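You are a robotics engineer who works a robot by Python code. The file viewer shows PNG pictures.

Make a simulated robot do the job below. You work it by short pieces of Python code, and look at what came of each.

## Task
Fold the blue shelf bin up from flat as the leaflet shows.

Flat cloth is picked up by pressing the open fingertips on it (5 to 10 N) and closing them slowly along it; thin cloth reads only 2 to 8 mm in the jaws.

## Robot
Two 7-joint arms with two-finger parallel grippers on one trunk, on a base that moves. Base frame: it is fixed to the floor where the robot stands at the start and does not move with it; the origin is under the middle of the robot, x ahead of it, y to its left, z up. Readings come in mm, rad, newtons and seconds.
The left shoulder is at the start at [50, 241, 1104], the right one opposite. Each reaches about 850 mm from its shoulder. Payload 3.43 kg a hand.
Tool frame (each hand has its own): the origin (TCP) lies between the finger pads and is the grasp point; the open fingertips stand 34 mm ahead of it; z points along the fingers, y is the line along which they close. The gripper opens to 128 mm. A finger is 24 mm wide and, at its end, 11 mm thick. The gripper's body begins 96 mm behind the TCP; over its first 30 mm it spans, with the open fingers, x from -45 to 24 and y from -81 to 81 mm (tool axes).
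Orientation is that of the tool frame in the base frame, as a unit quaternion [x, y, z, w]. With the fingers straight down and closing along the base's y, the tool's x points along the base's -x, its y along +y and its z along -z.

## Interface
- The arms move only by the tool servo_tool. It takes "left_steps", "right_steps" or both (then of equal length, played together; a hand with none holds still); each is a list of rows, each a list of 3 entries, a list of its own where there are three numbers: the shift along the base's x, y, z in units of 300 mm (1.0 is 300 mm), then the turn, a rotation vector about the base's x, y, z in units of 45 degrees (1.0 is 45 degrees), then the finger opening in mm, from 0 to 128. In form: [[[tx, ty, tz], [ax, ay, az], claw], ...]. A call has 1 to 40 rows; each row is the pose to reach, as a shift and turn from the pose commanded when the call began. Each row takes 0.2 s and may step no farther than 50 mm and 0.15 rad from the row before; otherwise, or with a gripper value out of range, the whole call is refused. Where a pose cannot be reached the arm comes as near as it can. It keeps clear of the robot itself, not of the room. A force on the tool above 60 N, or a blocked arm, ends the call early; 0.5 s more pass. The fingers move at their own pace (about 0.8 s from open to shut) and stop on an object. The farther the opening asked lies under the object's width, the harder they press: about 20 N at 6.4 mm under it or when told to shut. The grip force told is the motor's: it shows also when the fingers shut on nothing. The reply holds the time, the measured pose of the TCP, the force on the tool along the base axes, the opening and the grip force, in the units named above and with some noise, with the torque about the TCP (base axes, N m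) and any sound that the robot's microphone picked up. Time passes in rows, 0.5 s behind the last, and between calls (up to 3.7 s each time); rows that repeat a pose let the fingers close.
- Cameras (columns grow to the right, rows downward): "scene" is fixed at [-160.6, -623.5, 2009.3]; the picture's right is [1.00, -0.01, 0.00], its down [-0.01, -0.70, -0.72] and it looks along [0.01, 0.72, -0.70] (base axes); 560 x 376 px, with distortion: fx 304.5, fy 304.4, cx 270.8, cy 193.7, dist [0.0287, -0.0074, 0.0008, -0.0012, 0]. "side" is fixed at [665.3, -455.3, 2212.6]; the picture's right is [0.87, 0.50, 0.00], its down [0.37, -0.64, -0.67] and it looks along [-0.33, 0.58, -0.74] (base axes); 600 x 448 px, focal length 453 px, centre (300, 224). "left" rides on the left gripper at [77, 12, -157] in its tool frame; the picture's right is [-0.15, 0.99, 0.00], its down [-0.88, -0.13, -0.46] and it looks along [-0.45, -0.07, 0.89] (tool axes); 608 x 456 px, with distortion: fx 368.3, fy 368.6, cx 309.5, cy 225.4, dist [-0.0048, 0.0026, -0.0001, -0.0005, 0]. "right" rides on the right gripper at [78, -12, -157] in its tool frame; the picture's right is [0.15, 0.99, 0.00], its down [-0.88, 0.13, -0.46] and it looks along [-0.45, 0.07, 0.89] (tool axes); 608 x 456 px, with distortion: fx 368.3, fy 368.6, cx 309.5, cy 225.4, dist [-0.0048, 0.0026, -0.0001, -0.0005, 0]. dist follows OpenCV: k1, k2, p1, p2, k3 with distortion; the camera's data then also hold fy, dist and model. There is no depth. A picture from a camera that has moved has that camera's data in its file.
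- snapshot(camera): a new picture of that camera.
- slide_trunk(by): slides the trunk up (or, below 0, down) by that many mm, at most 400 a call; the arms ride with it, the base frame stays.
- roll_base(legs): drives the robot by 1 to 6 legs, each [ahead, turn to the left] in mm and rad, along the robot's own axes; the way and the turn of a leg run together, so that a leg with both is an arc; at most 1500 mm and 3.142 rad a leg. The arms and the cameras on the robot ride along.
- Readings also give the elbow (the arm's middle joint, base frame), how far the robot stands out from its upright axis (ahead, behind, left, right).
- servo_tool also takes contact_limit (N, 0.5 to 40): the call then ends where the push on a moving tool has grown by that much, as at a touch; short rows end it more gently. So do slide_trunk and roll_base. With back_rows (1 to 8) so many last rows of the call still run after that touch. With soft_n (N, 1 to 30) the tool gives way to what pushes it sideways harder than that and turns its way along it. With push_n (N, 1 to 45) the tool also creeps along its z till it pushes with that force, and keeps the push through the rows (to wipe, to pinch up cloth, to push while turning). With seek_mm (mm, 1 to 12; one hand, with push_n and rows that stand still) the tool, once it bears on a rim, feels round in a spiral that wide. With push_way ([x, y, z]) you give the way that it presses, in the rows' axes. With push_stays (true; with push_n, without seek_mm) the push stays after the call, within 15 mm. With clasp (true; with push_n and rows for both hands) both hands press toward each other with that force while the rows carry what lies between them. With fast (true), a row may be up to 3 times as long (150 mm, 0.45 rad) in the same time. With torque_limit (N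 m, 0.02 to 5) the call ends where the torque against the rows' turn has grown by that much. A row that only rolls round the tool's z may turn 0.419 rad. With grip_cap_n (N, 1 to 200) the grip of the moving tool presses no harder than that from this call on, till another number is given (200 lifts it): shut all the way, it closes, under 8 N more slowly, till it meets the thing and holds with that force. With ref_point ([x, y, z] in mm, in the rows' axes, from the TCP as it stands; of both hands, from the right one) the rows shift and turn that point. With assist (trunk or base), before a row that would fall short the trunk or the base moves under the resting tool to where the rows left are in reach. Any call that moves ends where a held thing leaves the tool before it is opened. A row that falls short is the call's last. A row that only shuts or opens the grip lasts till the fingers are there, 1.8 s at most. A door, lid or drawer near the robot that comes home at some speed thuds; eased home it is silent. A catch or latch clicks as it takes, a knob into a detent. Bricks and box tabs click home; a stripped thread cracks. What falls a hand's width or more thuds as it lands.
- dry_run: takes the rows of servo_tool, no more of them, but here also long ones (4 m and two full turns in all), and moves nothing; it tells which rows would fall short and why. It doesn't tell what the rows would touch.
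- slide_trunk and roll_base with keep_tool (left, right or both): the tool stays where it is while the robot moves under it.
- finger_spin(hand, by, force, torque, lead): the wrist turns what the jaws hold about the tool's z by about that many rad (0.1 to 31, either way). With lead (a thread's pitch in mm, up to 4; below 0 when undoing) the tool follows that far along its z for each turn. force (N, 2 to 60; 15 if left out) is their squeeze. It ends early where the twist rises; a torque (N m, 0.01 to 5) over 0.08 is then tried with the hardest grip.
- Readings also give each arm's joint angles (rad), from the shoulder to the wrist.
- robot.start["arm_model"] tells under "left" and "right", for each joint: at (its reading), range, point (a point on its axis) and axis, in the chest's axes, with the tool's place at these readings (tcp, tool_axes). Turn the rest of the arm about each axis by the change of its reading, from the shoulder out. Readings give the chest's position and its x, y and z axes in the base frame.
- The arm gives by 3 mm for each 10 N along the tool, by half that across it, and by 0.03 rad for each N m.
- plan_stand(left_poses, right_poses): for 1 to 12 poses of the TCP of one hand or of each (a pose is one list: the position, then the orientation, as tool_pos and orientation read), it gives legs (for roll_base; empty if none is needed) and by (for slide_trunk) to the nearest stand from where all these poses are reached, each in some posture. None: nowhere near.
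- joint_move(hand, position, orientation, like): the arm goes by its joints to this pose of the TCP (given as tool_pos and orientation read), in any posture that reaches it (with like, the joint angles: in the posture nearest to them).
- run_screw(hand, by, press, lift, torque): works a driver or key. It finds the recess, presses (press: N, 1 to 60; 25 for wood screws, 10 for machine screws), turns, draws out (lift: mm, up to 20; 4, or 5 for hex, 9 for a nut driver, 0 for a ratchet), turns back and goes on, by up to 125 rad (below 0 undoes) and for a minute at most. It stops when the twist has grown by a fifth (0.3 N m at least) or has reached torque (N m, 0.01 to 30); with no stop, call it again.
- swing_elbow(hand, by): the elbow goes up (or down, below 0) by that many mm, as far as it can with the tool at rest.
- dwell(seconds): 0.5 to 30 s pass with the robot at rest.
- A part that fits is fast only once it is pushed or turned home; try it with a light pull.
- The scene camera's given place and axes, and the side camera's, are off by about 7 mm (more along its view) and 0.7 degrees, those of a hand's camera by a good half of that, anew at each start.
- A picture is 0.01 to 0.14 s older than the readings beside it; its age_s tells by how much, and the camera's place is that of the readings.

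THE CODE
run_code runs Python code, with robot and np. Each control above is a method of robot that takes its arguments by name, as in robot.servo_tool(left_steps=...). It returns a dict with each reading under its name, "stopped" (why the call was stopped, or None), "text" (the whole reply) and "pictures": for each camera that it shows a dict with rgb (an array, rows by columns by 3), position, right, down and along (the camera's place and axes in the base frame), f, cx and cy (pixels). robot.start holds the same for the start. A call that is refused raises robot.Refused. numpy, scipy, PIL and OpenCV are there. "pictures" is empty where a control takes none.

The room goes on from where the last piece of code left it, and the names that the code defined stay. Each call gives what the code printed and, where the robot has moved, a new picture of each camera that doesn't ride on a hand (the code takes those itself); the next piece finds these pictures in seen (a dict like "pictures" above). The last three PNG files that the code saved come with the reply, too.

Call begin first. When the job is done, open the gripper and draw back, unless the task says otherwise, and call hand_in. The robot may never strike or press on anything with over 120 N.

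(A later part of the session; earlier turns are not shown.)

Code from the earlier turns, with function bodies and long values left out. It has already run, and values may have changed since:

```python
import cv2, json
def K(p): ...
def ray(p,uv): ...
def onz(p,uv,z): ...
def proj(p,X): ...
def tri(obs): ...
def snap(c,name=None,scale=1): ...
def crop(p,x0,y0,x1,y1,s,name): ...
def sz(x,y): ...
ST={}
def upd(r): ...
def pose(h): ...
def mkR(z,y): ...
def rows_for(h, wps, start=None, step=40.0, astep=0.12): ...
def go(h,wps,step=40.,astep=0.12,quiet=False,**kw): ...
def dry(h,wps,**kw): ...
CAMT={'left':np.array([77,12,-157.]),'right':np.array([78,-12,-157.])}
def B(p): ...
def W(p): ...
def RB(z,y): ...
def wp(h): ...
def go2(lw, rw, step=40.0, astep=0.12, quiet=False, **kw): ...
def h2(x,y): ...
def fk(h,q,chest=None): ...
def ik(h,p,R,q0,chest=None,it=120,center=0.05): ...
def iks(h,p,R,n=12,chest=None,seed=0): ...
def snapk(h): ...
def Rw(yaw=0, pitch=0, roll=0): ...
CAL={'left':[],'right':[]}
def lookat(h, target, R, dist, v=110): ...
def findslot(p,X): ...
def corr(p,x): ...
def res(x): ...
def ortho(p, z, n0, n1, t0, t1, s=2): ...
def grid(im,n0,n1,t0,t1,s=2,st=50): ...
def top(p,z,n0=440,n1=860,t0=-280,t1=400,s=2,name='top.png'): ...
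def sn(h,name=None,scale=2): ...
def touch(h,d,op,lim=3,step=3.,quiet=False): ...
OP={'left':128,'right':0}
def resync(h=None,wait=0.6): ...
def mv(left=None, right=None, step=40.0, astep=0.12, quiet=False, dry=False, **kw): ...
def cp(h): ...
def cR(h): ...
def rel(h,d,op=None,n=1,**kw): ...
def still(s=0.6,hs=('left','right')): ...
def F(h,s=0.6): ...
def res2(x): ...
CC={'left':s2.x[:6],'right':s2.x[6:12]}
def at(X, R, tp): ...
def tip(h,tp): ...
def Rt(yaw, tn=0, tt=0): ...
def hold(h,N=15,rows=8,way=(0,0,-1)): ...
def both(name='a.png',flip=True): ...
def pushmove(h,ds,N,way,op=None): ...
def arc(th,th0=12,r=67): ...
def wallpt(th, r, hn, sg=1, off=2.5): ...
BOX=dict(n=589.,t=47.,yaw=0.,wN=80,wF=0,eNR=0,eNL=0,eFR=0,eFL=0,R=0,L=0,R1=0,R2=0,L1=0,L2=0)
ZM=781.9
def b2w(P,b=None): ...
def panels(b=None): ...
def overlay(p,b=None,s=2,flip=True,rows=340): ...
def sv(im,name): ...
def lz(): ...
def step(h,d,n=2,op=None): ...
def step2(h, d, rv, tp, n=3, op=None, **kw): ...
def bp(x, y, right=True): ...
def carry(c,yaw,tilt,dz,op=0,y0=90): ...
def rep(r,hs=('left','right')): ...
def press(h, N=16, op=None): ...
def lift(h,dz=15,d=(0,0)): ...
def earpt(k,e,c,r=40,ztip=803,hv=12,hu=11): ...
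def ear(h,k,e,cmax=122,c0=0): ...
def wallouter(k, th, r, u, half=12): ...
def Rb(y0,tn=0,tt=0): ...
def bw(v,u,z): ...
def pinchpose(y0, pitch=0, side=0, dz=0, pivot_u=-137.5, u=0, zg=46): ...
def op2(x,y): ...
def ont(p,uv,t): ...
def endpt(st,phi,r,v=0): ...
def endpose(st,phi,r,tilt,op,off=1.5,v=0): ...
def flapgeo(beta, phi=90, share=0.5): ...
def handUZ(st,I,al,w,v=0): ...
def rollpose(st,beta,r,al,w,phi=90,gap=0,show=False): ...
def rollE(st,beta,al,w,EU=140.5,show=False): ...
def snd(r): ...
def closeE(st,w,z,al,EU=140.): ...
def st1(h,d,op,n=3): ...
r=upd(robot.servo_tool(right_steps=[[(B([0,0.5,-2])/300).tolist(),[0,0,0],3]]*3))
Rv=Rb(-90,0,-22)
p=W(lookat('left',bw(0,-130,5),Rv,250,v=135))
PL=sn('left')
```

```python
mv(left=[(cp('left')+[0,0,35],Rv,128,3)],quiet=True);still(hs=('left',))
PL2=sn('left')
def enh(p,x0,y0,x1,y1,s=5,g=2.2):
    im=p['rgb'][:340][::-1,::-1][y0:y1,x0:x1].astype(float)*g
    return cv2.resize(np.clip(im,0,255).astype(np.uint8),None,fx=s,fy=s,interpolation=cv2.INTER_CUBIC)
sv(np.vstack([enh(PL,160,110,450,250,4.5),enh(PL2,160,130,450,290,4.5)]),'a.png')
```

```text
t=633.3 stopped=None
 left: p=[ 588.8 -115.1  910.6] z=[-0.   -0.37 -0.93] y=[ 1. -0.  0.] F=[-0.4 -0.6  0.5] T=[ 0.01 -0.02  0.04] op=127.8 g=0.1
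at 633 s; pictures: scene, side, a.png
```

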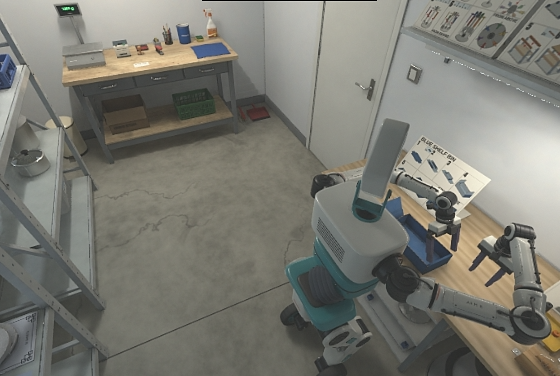

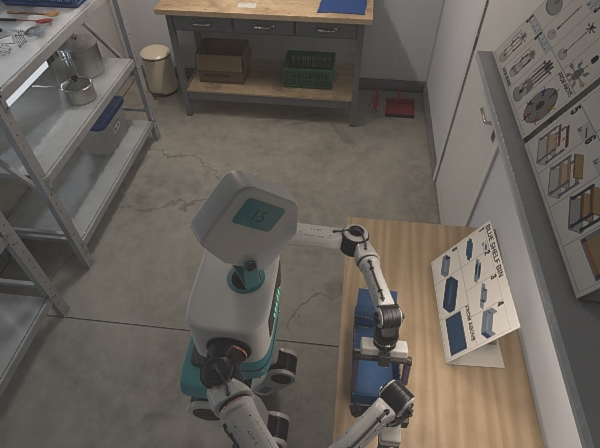

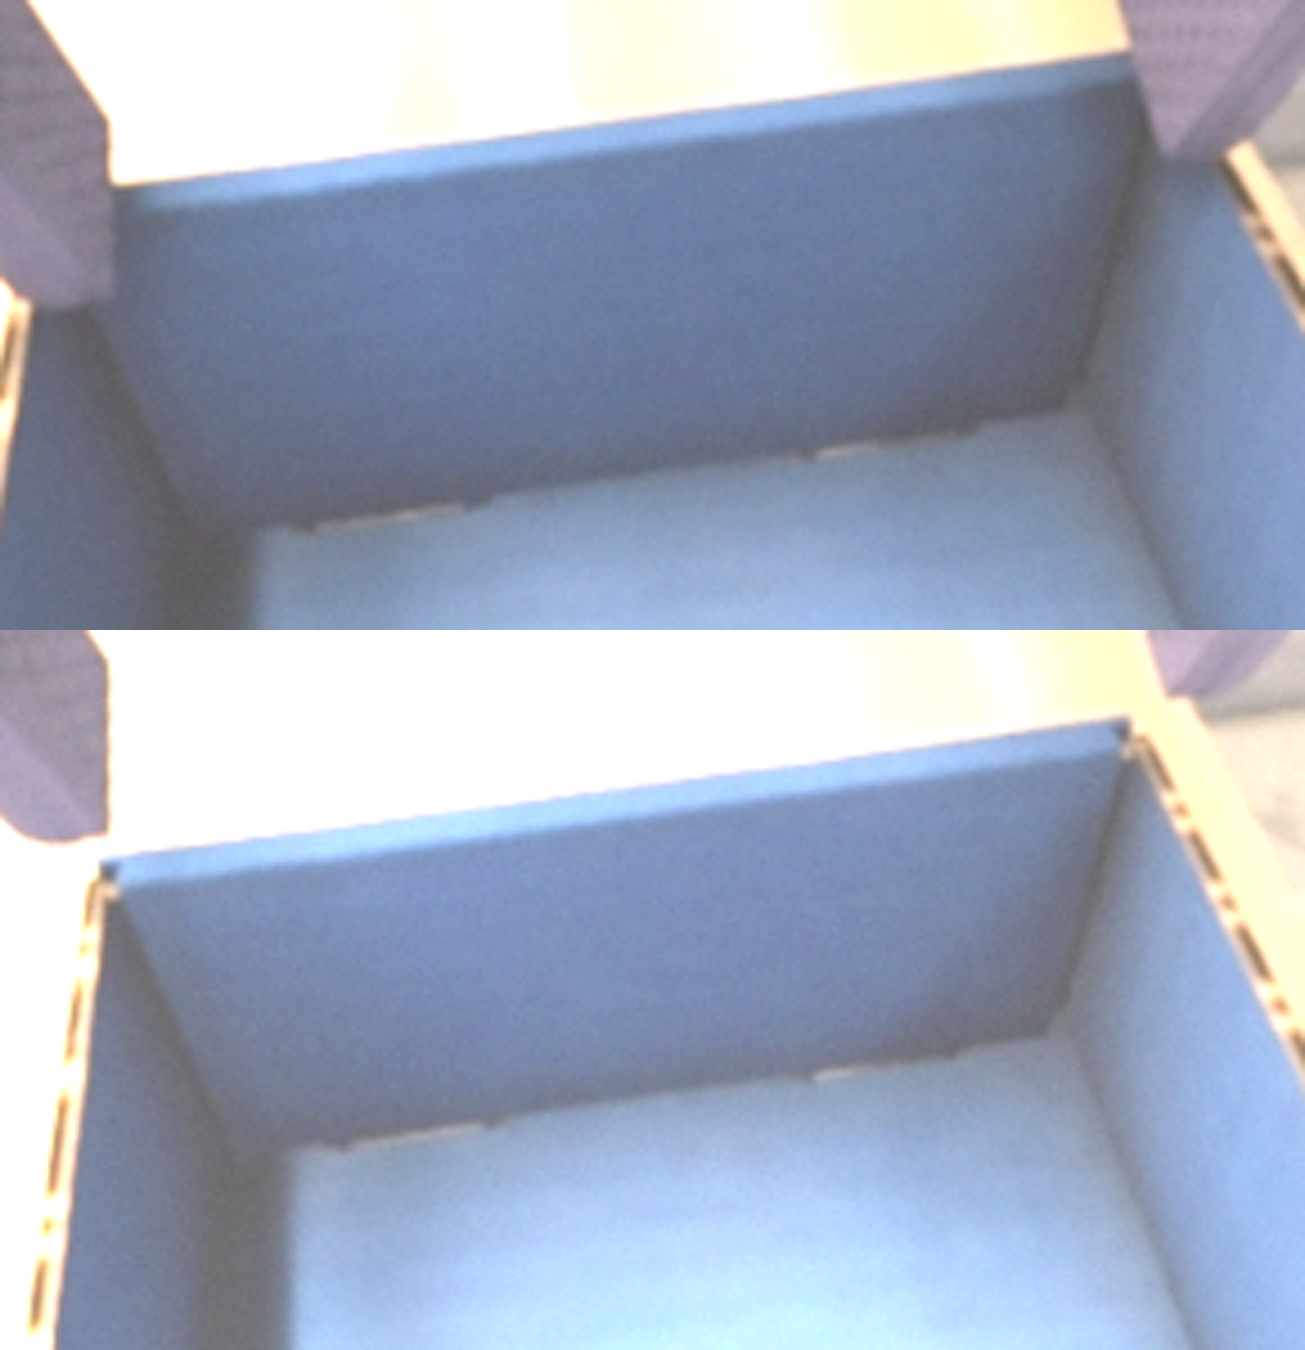

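```python
Rv2=Rb(-90,0,-32)
pv=W(lookat('left',bw(0,-130,5),Rv2,330,v=190));print(pv)
mv(left=[(np.array([588,-20,935]),Rv2,128)],quiet=True)
mv(right=[(bw(0,-134,150),Rb(90,0,12),0)],dry=True)
PLa=sn('left')
sv(enh(PLa,130,90,480,330,3.5,1.8),'a.png')
```

```text
[596.931 -11.936 890.899]
every row is in reach
at 634 s; pictures: scene, side, a.png
```

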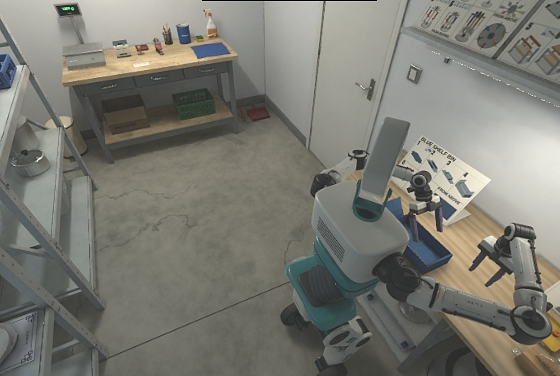

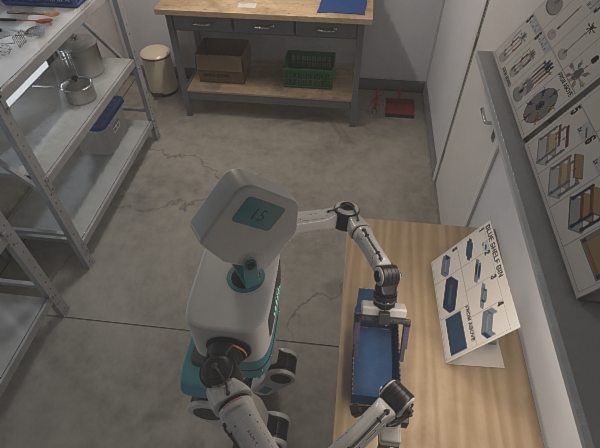

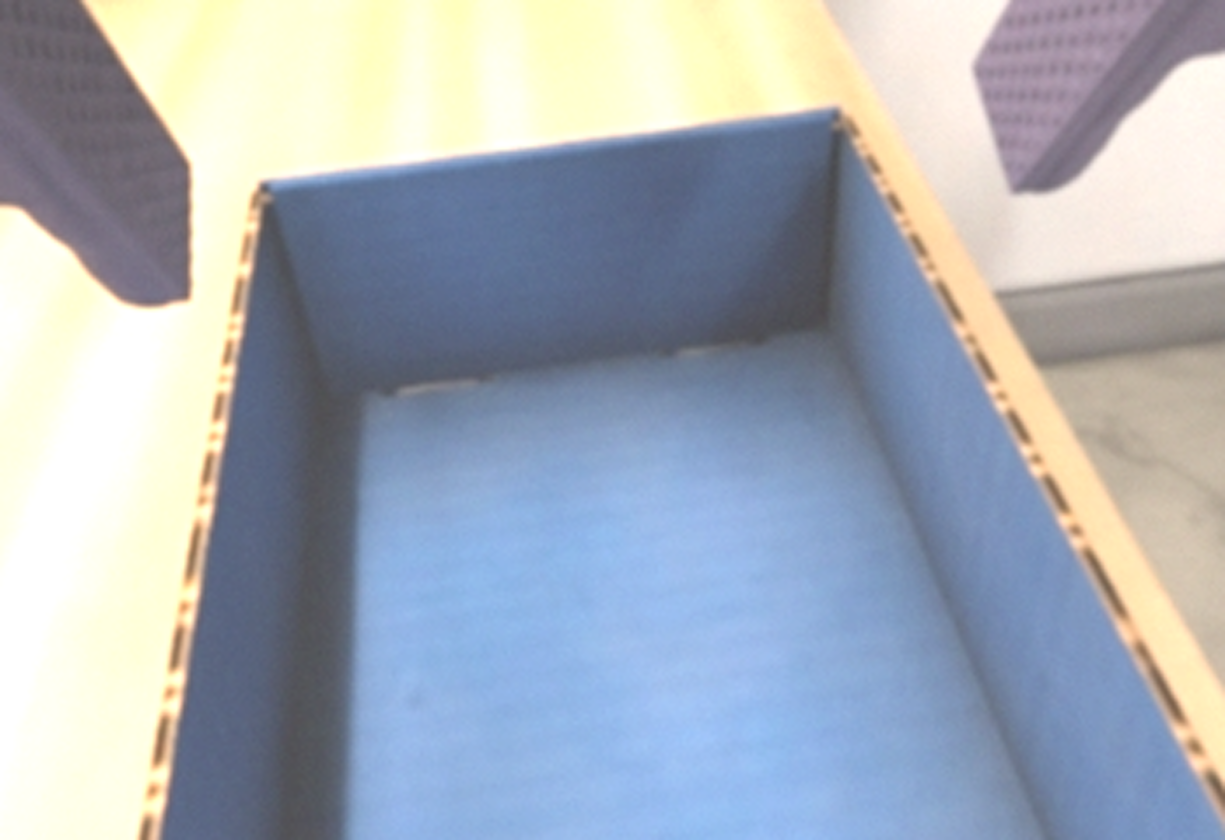

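```python
Rp=Rb(90,0,0)
mv(right=[(bw(0,-160,170),Rp,0),(bw(0,-132,114),Rp,0,5)],quiet=True)
r=rel('right',[0,0,-14],step=1.5,contact_limit=2.5);print('top at',wp('right')[2]-34-ZM)
ims=[enh(sn('left'),190,150,400,230,6,2.0)]
for i in range(4):
    f=st1('right',[0,0,-1.5],0)
    if f[2]>13: break
ims.append(enh(sn('left'),190,150,400,230,6,2.0))
st1('right',[0,0,15],0);resync('right',0)
ims.append(enh(sn('left'),190,150,400,230,6,2.0))
sv(np.vstack(ims),'a.png')
```

```text
t=641.0 stopped=stopped in row 7 (right hand): the force on the tool changed by as much as was asked; the commanded pose now lies on the row's line, as far along as the tool got
 right: p=[ 590.7 -130.   886.9] z=[ 0.   -0.01 -1.  ] y=[-1.  0. -0.] F=[ 0.1 -0.5 -0.1] T=[0.01 0.01 0.03] op=0.0 g=15.4
top at 71.0
[0, 0, -1.5] 0 F [0.  0.  2.7] open 0.0 grip 15.9 [ 590.6 -130.3  886.8]
[0, 0, -1.5] 0 F [-1.2 -0.9  7. ] open 0.0 grip 16.0 [ 590.6 -130.3  886.7]
[0, 0, -1.5] 0 F [-2.4  0.4  8.5] open 0.0 grip 15.8 [ 590.7 -130.3  886.6]
[0, 0, -1.5] 0 F [-0.4 -1.2 10.3] open 0.0 grip 16.0 [ 590.6 -130.2  886.5]
[0, 0, 15] 0 F [-0.8 -0.2  0.7] open 0.0 grip 15.6 [ 590.2 -130.2  896.5]
at 648 s; pictures: scene, side, a.png
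```

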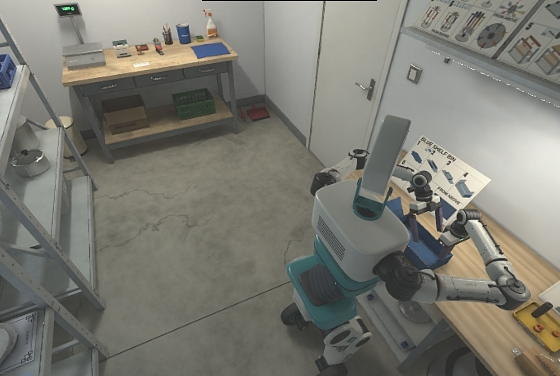

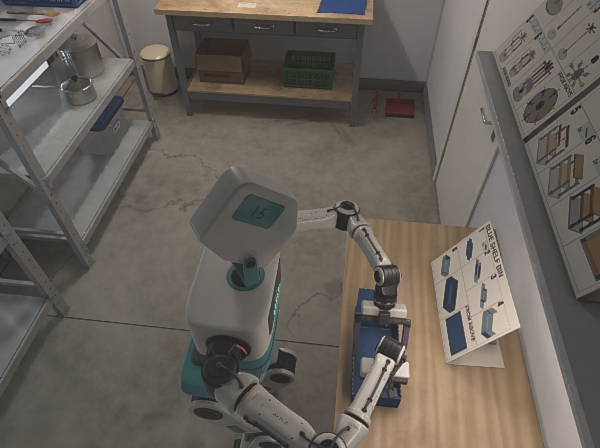

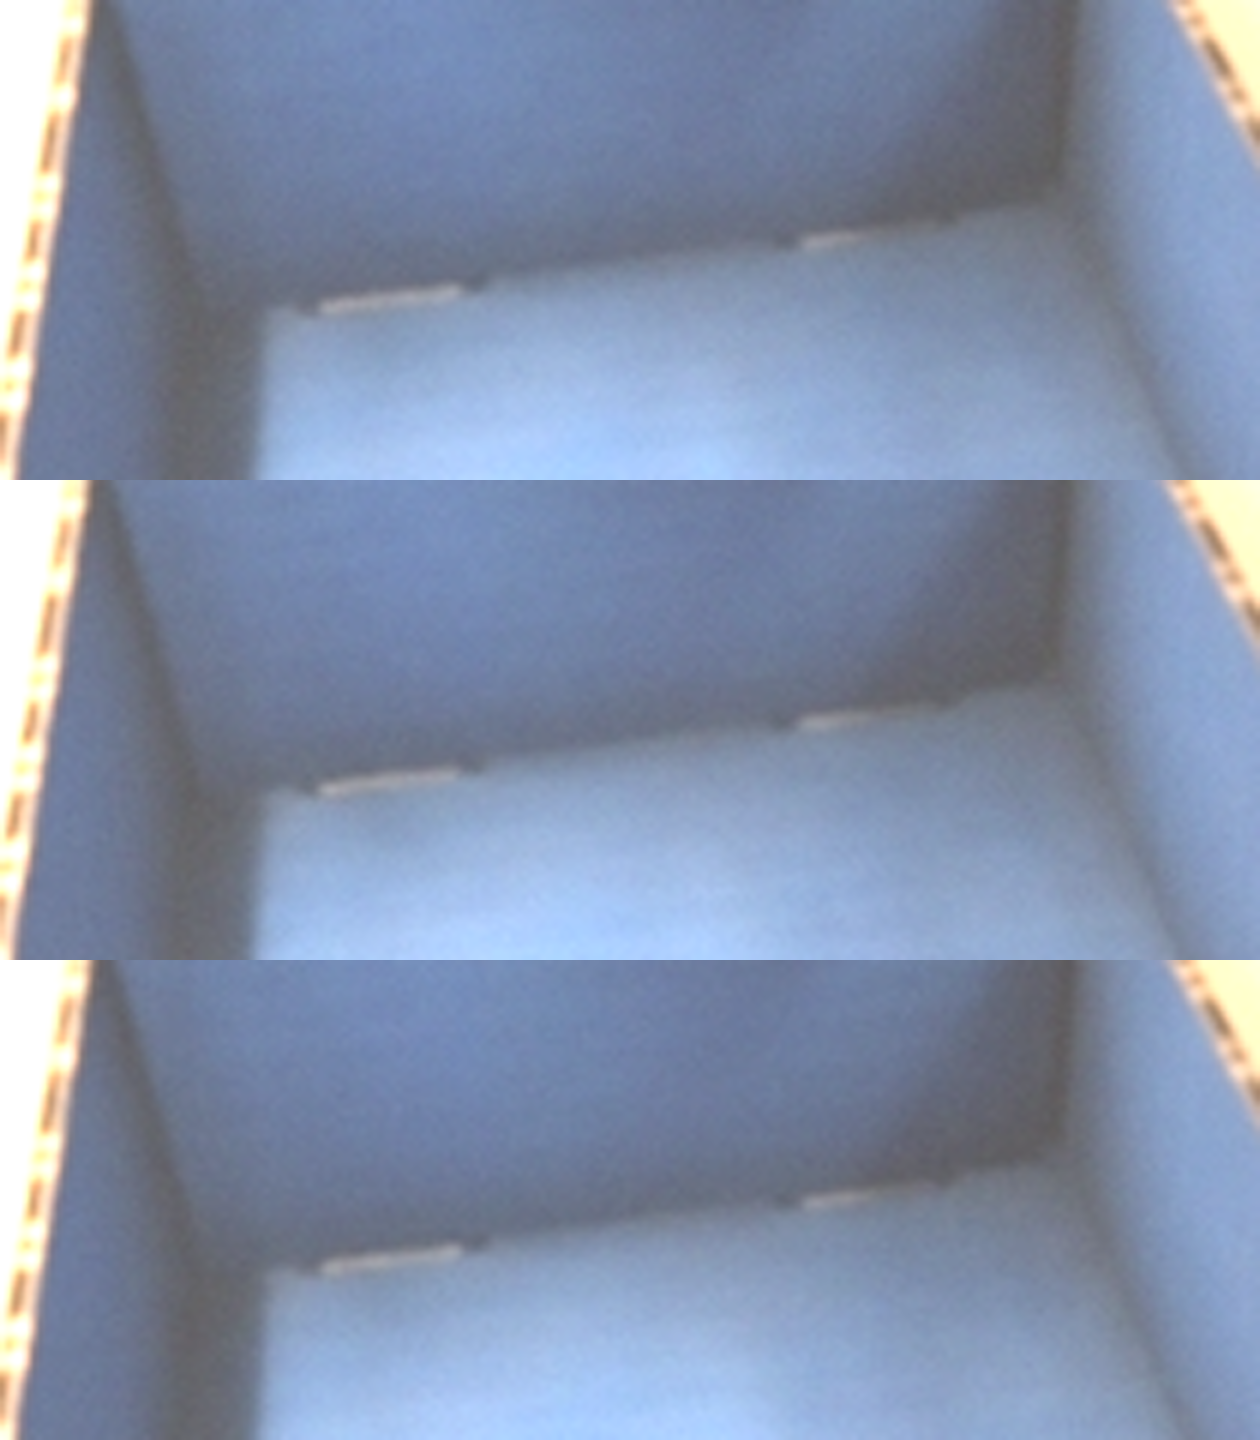

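```python
mv(right=[(bw(0,-125,112),Rp,0,3)],quiet=True)
r=rel('right',[0,0,-12],step=1.5,contact_limit=2.5,quiet=True);print('top at',wp('right')[2]-34-ZM)
ims=[enh(sn('left'),190,150,400,230,6,2.0)]
for i in range(9):
    f=st1('right',[0,0,-2 if i<4 else -1.5],0)
    if f[2]>24: break
ims.append(enh(sn('left'),190,150,400,230,6,2.0))
st1('right',[0,0,20],0,5);resync('right',0)
ims.append(enh(sn('left'),190,150,400,230,6,2.0))
sv(np.vstack(ims),'a.png')
```

```text
t=651.0 stopped=stopped in row 7 (right hand): the force on the tool changed by as much as was asked; the commanded pose now lies on the row's line, as far along as the tool got
 right: p=[ 590.2 -122.5  886.5] z=[ 0.01 -0.   -1.  ] y=[-1.   -0.01 -0.01] F=[0.4 0.  0.8] T=[-0.01 -0.02  0.  ] op=0.0 g=15.7
top at 70.60000000000002
[0, 0, -2] 0 F [1.  1.5 1.3] open 0.0 grip 15.5 [ 589.9 -122.9  886.4]
[0, 0, -2] 0 F [ 1.4 -1.4  8.3] open 0.0 grip 15.5 [ 589.9 -122.9  886.2]
[0, 0, -2] 0 F [ 1.1 -1.   9.9] open 0.0 grip 15.7 [ 589.9 -122.9  886.1]
[0, 0, -2] 0 F [ 0.2 -1.8 14.6] open 0.0 grip 16.1 [ 589.8 -122.8  886. ]
[0, 0, -1.5] 0 F [-0.3  0.3 16.3] open 0.0 grip 15.8 [ 589.3 -123.6  887. ]
[0, 0, -1.5] 0 F [-0.3 -2.6 18.8] open 0.0 grip 15.6 [ 589.3 -123.4  886.9]
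[0, 0, -1.5] 0 F [-1.8 -3.4 25.1] open 0.0 grip 15.5 [ 590.8 -121.4  886.6]
[0, 0, 20] 0 F [-0.  -0.5 -0.4] open 0.0 grip 15.8 [ 590.  -122.8  894.4]
at 663 s; pictures: scene, side, a.png
```

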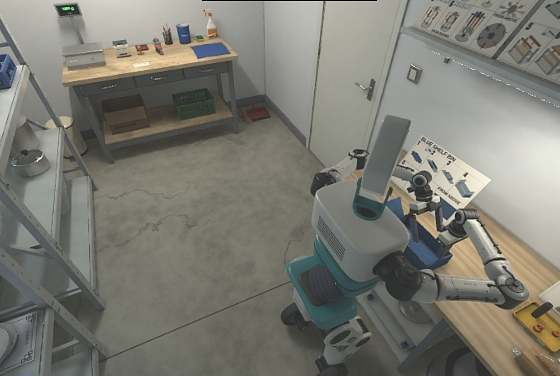

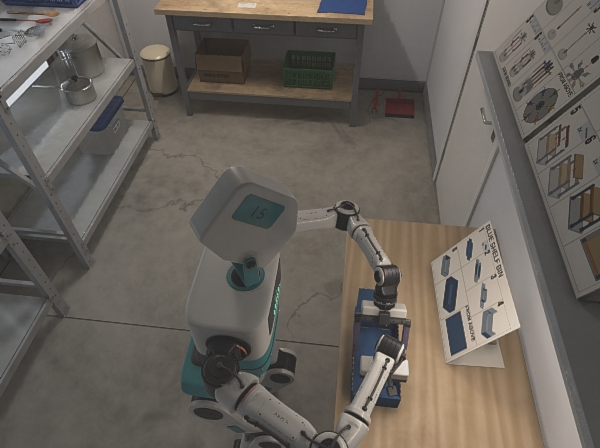

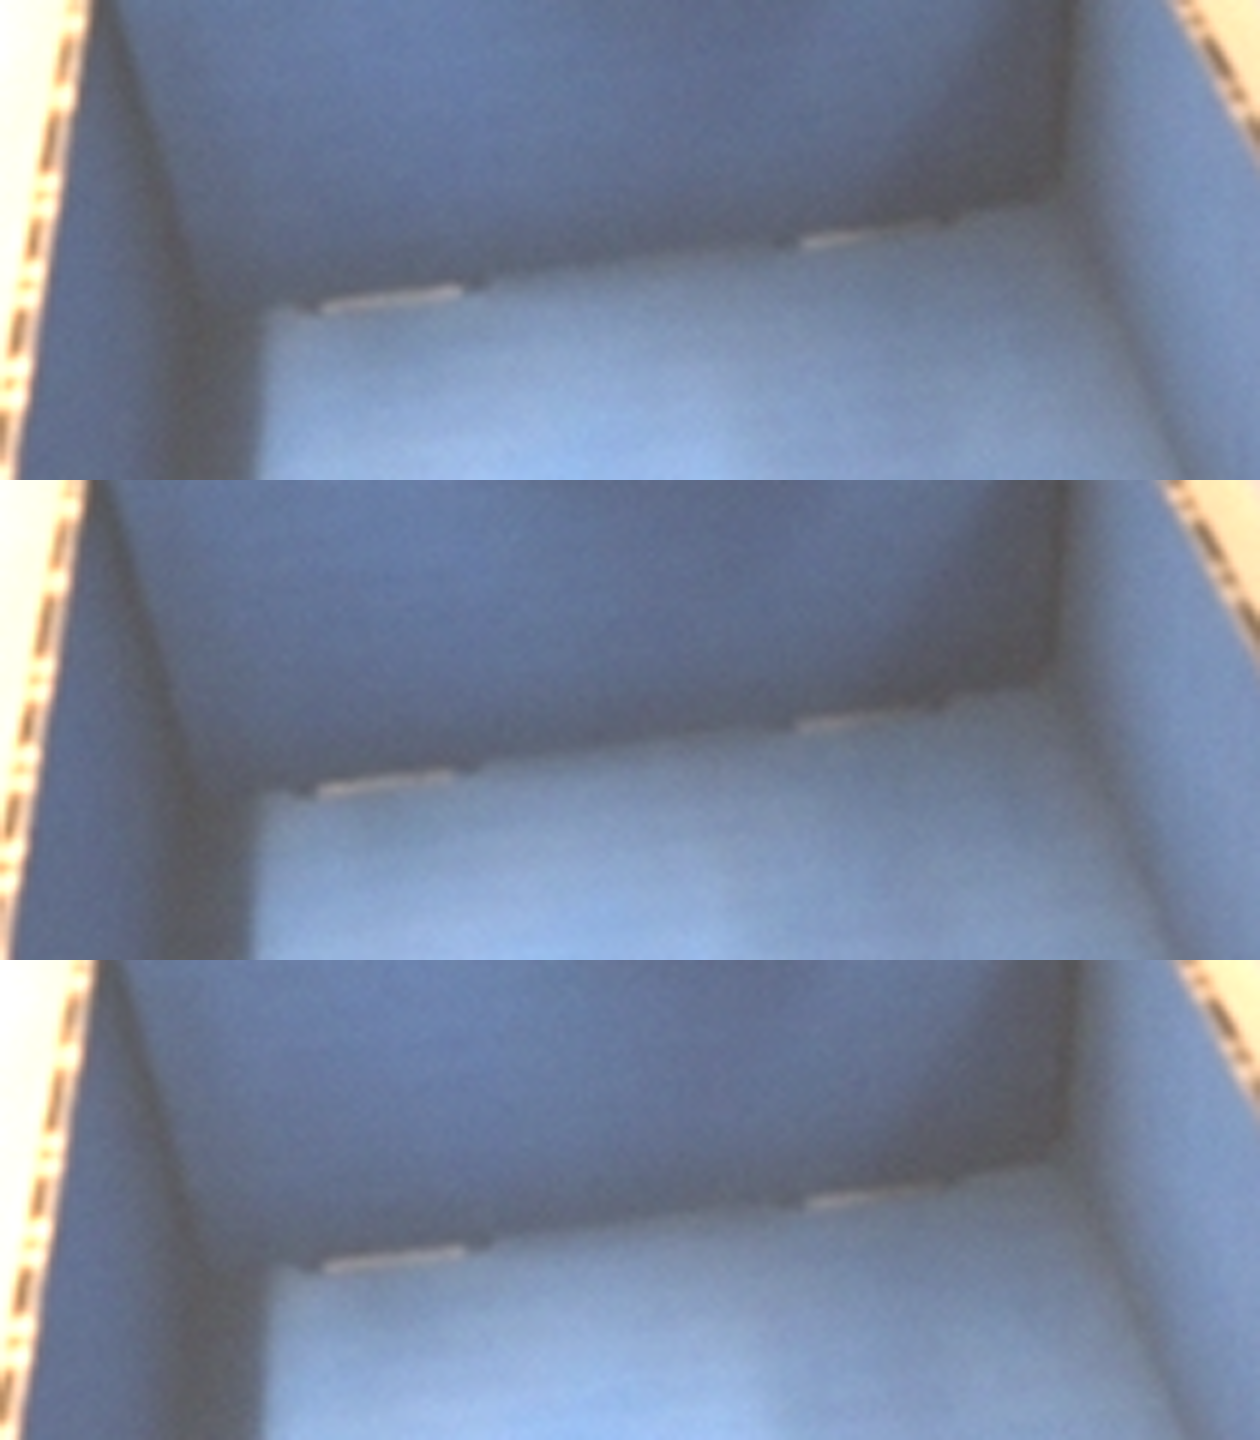

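```python
mv(right=[(cp('right')+[0,-30,70],Rp,60)],left=[([560,260,1040],Rb(-40,0,-10),60)],quiet=True)
Rc=Rb(-90,0,-50)
def campose(h,camb,R): return bw(*camb)-W(R.apply(CAMT[h]))
pc=campose('right',(-5,5,128),Rc);print(pc-[590,2,ZM])
w=[(pc+[0,0,110],Rb(0,0,-10),128),(pc+[0,0,90],Rb(-60,0,-35),128),(pc+[0,0,50],Rc,128),(pc,Rc,128,4)]
r=mv(right=w,dry=True,step=100,astep=0.4)
```

```text
[   7.    -165.406   86.834]
every row is in reach
at 665 s; pictures: scene, side
```

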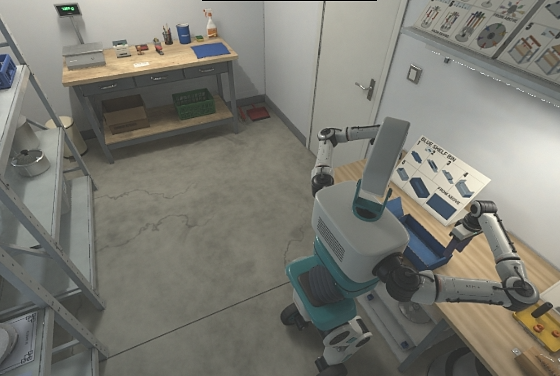

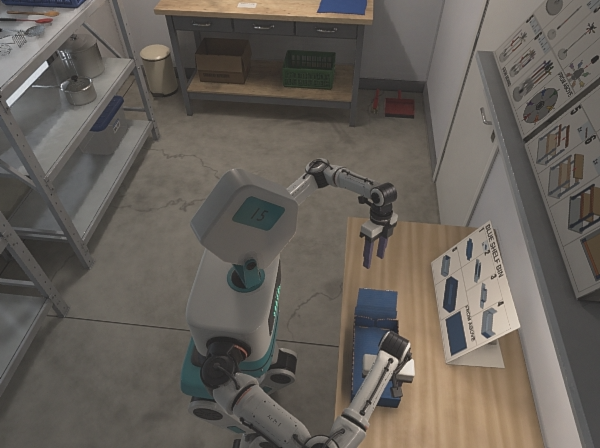

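```python
mv(right=w[:3],quiet=True)
mv(right=w[3:],contact_limit=3,quiet=True);still(hs=('right',))
def avg(h,n=4):
    ps=[sn(h) for i in range(n)];p=dict(ps[0]);p['rgb']=np.mean([q['rgb'] for q in ps],0).astype(np.uint8);return p
PR=avg('right')
sv(enh(PR,60,130,560,340,3,1.7),'a.png')
```

```text
t=674.5 stopped=None
 right: p=[ 597.4 -165.1  868.3] z=[-0.01 -0.76 -0.65] y=[ 1.   -0.01 -0.  ] F=[-0.2  0.4 -0.7] T=[0.02 0.   0.01] op=127.4 g=0.1
at 674 s; pictures: scene, side, a.png
```

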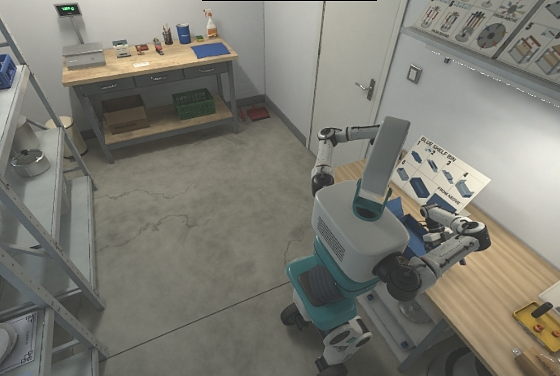

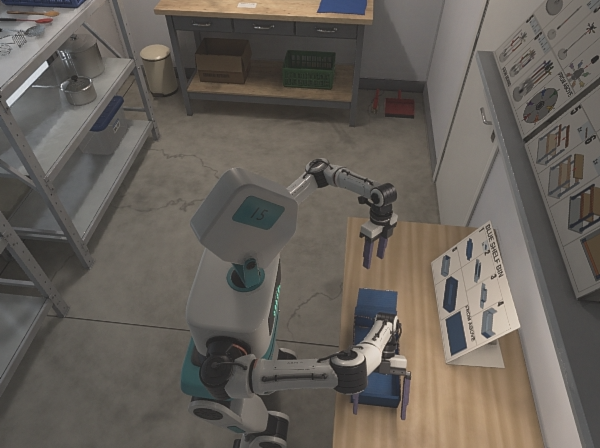

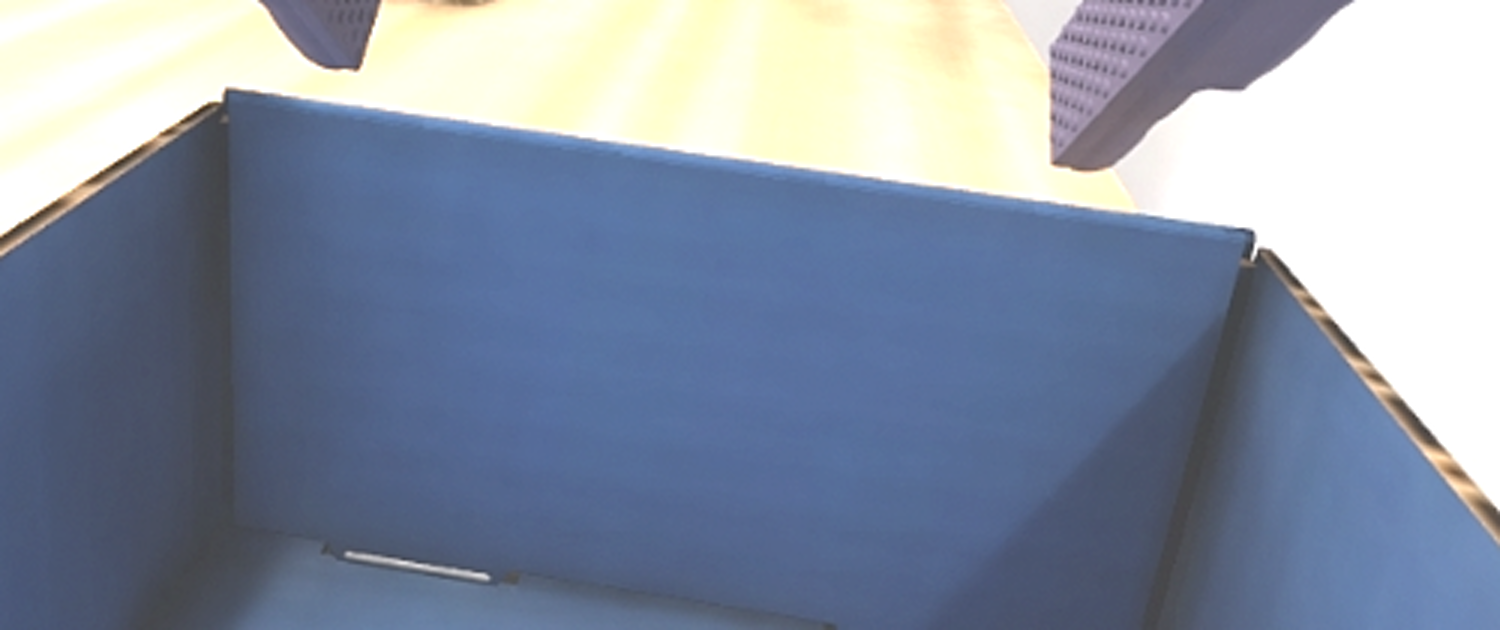

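```python
a=enh(PR,155,295,250,335,14,1.9)
p0=corr(CAL['right'][0],CC['right'])
im=ortho(p0,783.4,620,720,-240,-60,s=7)
sv(a,'a.png');sv(grid(im,620,720,-240,-60,s=7,st=20),'b.png')
Rc2=Rb(-90,0,-40)
pc2=campose('right',(-5,0,150),Rc2);print(pc2-[590,2,ZM])
mv(right=[(pc2+[0,0,25],Rc2,128)],quiet=True);still(hs=('right',))
PR2=avg('right');sv(enh(PR2,150,220,440,330,5,1.9),'c.png')
```

```text
[   7.    -160.669   79.868]
t=675.9 stopped=None
 right: p=[ 596.5 -159.6  885.7] z=[-0.   -0.64 -0.77] y=[ 1. -0.  0.] F=[-0.3 -0.6  0.4] T=[-0.02  0.01 -0.03] op=127.4 g=0.0
at 676 s; pictures: scene, side, a.png, b.png, c.png
```

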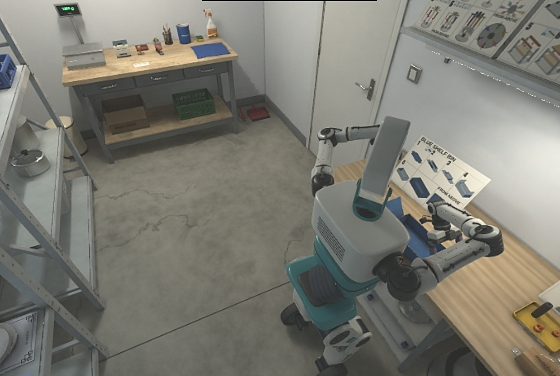

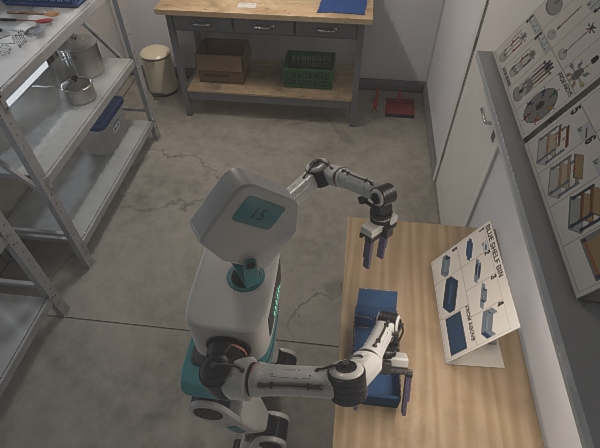

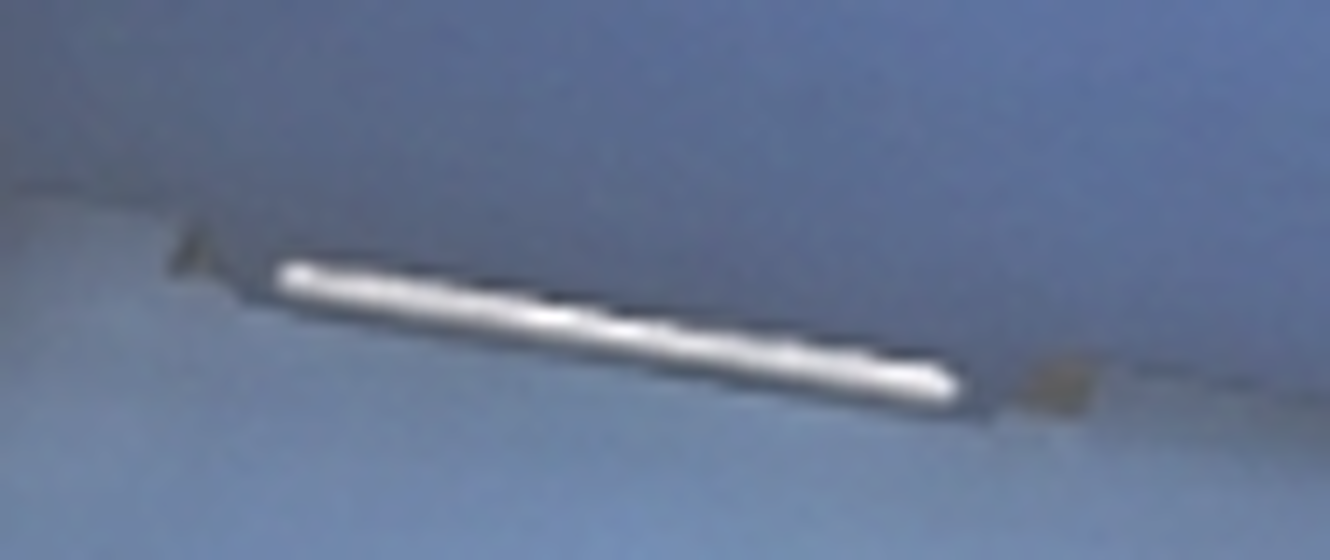

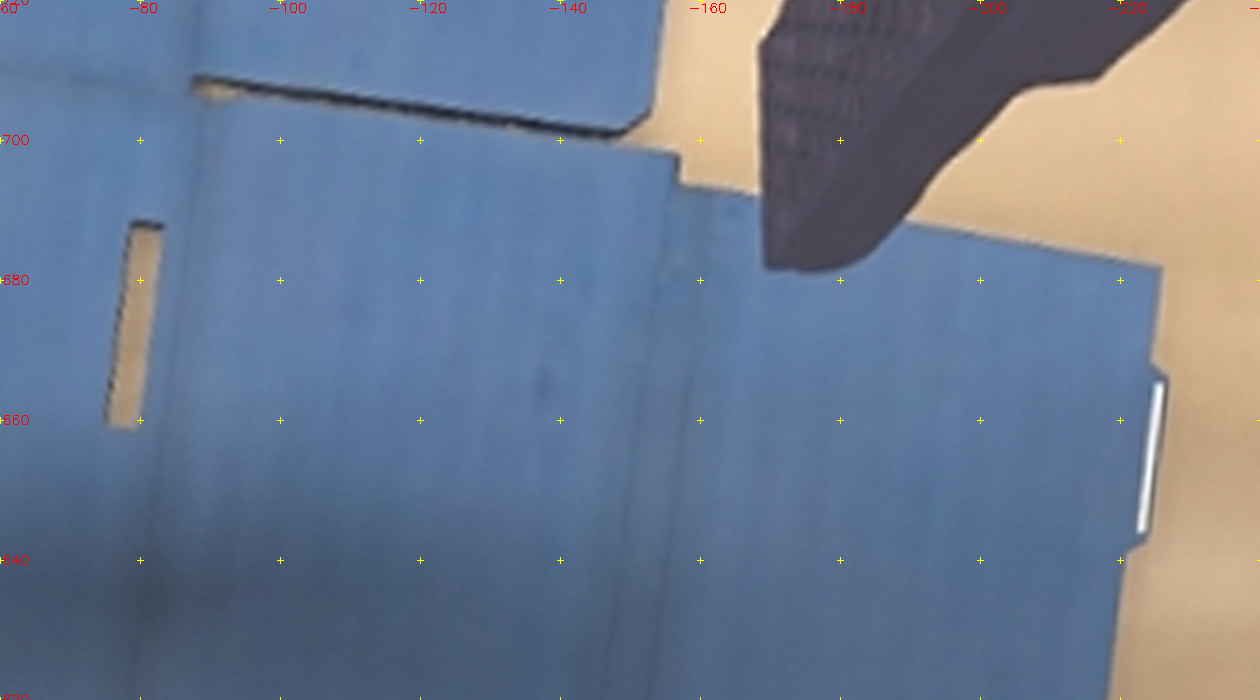

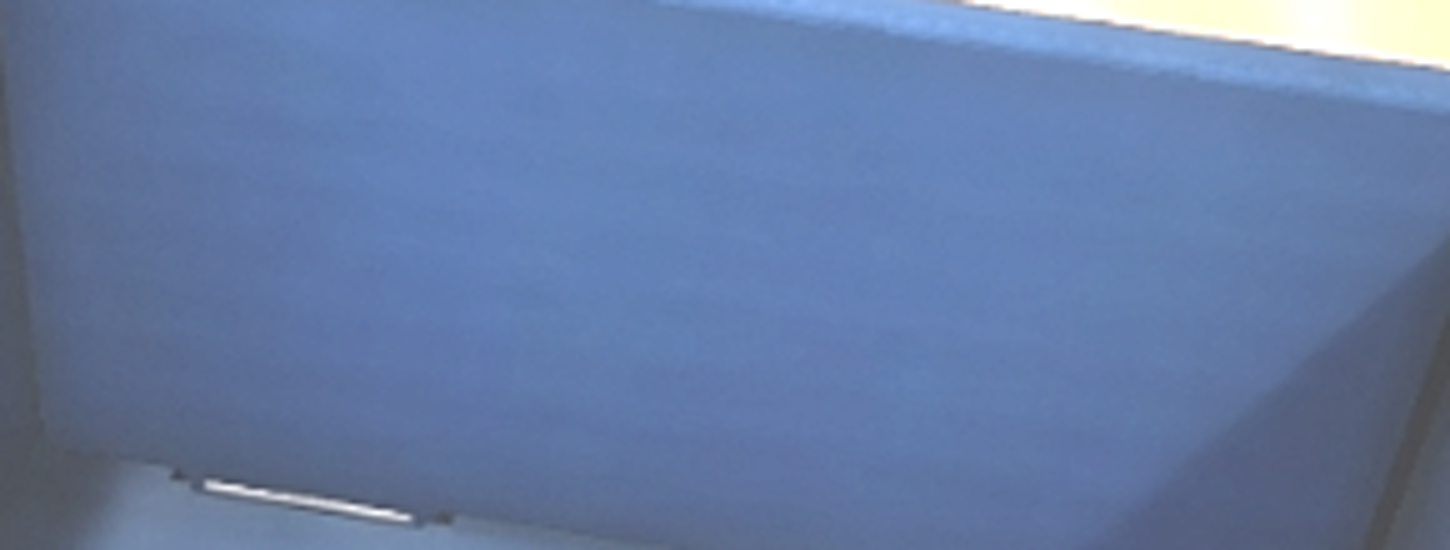

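```python
mv(right=[(pc+[0,0,90],Rb(-60,0,-35),60),(bw(0,-134,160),Rb(0),28)],quiet=True)
mv(right=[(bw(0,-133.5,118),Rb(0),28,3)],quiet=True);still(hs=('right',))
PR=sn('right');sv(overlay(PR),'a.png')
```

```text
t=681.1 stopped=None
 right: p=[ 591.6 -130.7  900. ] z=[ 0.  0. -1.] y=[0. 1. 0.] F=[-1.1  0.3  0.5] T=[-0.01  0.    0.  ] op=28.3 g=0.1
at 681 s; pictures: scene, side, a.png
```

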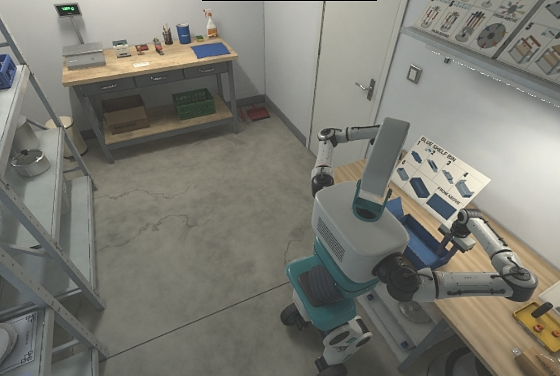

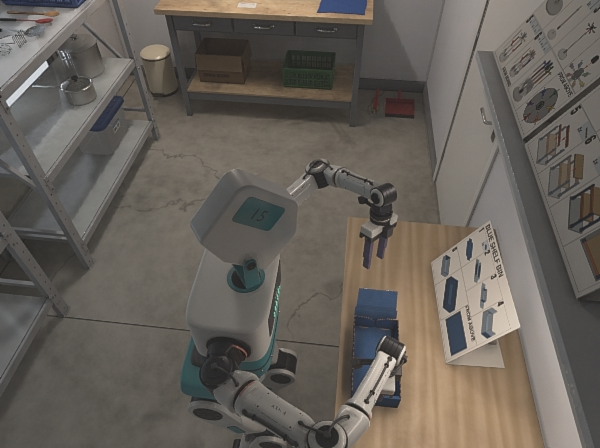

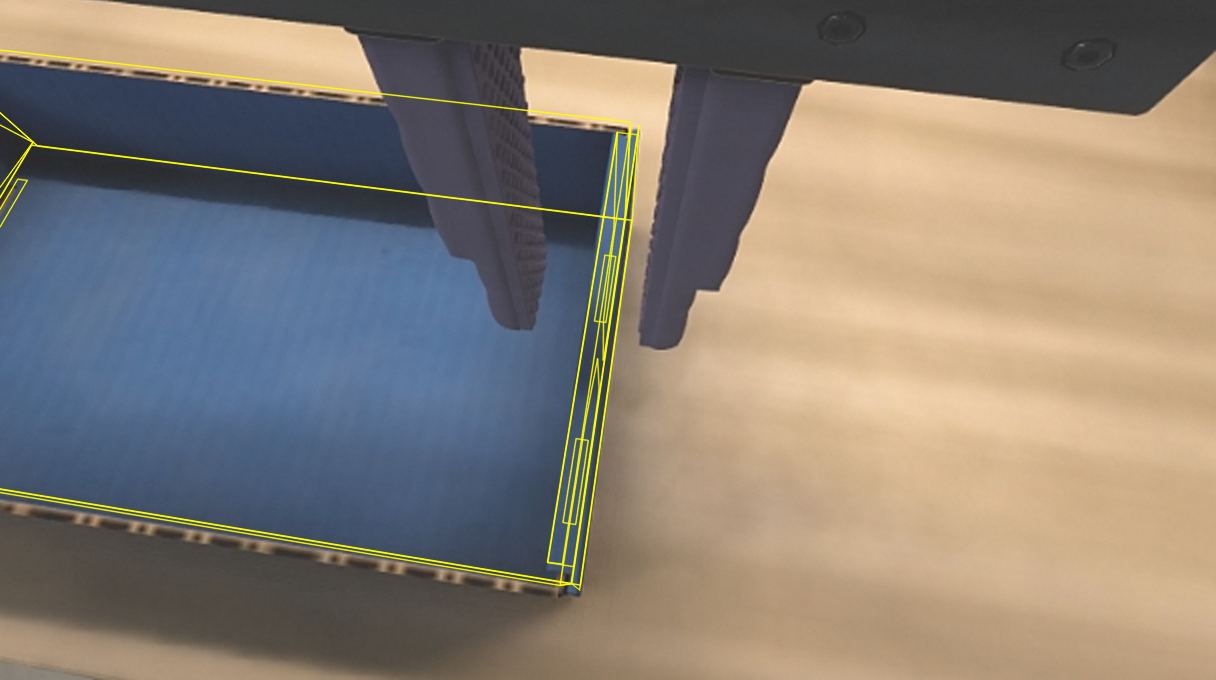

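```python
mv(right=[(bw(-1,-134,46),Rb(0),28,6)],quiet=True)
r=rel('right',[0,0,-14],step=1.5,contact_limit=2.5,quiet=True)
st1('right',[0,0,3],28)
st1('right',[0,0,0],15)
r=upd(robot.servo_tool(right_steps=[[[0,0,0],[0,0,0],0]]*5));snd(r);rep(r,('right',))
r=upd(robot.dwell(seconds=1));snd(r);rep(r,('right',))
PR=sn('right','a.png')
```

```text
t=685.0 stopped=stopped in row 9 (right hand): the force on the tool changed by as much as was asked; the commanded pose now lies on the row's line, as far along as the tool got
 right: p=[ 587.8 -132.2  817.9] z=[ 0.  0. -1.] y=[0. 1. 0.] F=[-0.6  0.2  0.9] T=[0.03 0.03 0.01] op=28.2 g=0.0
[0, 0, 3] 28 F [-0.4 -0.  -0.2] open 28.3 grip 0.1 [ 590.4 -132.7  819.9]
[0, 0, 0] 15 F [-0.1 -0.4  1.4] open 15.4 grip 0.0 [ 590.4 -132.7  819.9]
t=689.8 stopped=None
 right: p=[ 590.4 -132.7  819.9] z=[ 0.  0. -1.] y=[0. 1. 0.] F=[0.5 0.3 0.5] T=[ 0.02  0.01 -0.03] op=8.8 g=20.1
t=690.8 stopped=None
 right: p=[ 590.4 -132.7  819.9] z=[ 0.  0. -1.] y=[0. 1. 0.] F=[ 0.1 -0.  -0.1] T=[-0.02 -0.05  0.02] op=8.8 g=19.1
at 691 s; pictures: scene, side, a.png
```

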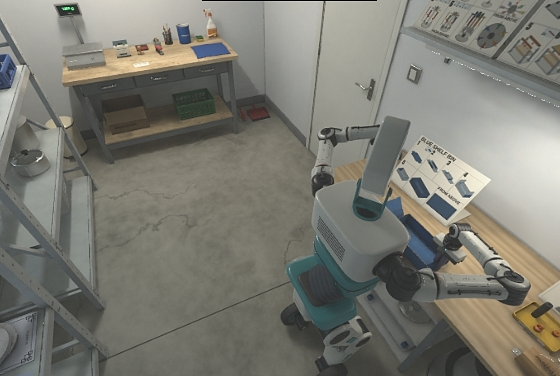

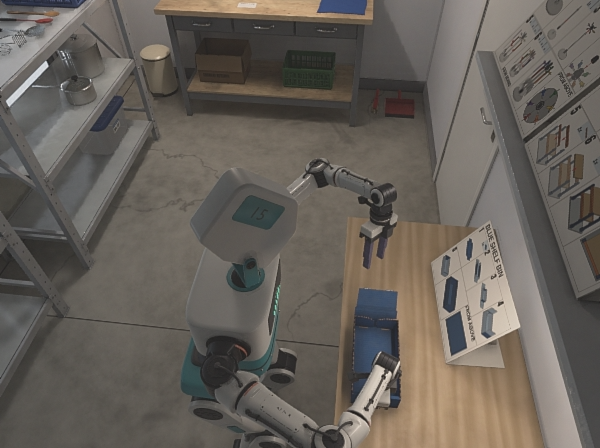

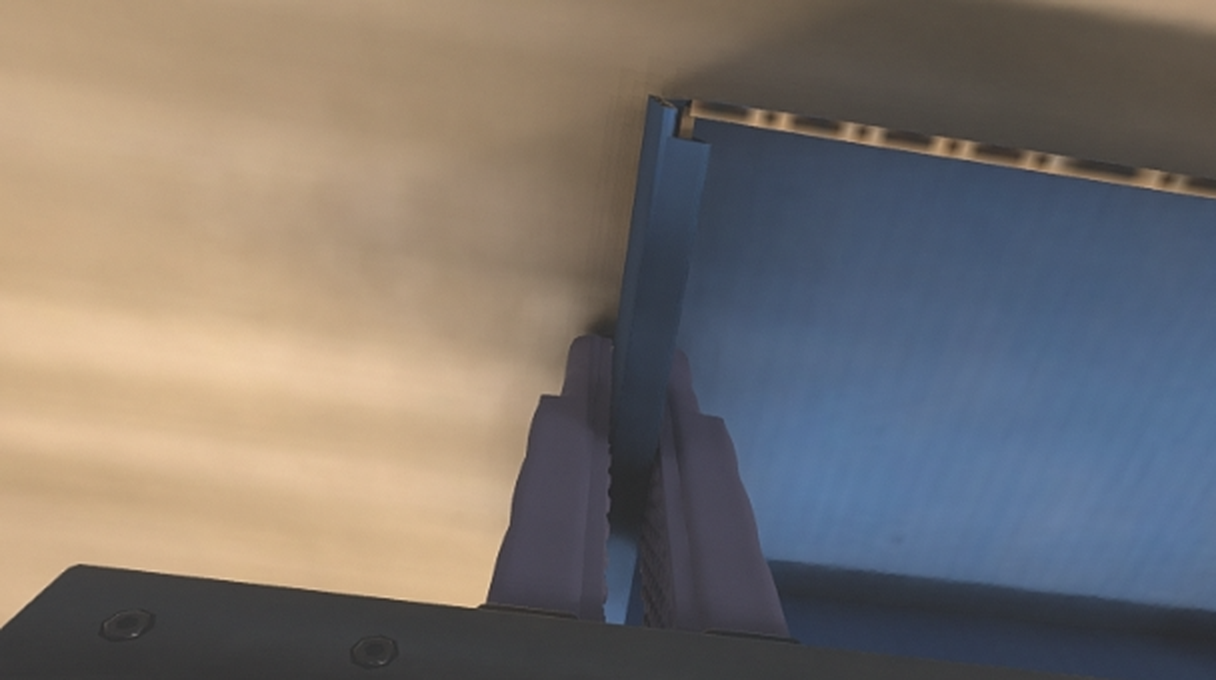

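```python
r=upd(robot.servo_tool(right_steps=[[[0,0,0],[0,0,0],o] for o in(4,7,8,9,10,11,12,14,18,24)]));snd(r);OP['right']=24
r=upd(robot.dwell(seconds=0.6));snd(r);resync('right',0)
mv(right=[(cp('right')+[0,0,85],cR('right'),24,5)],quiet=True)
def closelook(name='a.png'):
    Rc=Rb(-90,0,-46);pc=campose('right',(-5,20,135),Rc)
    mv(right=[(pc+[0,0,80],Rb(-60,0,-30),128),(pc+[0,0,40],Rc,128),(pc+[0,0,8],Rc,128,3)],quiet=True);upd(robot.dwell(seconds=0.6))
    P=avg('right');sv(np.vstack([enh(P,140,130,480,340,4,1.8)]),name);return P
PR=closelook()
```

```text
at 701 s; pictures: scene, side, a.png
```

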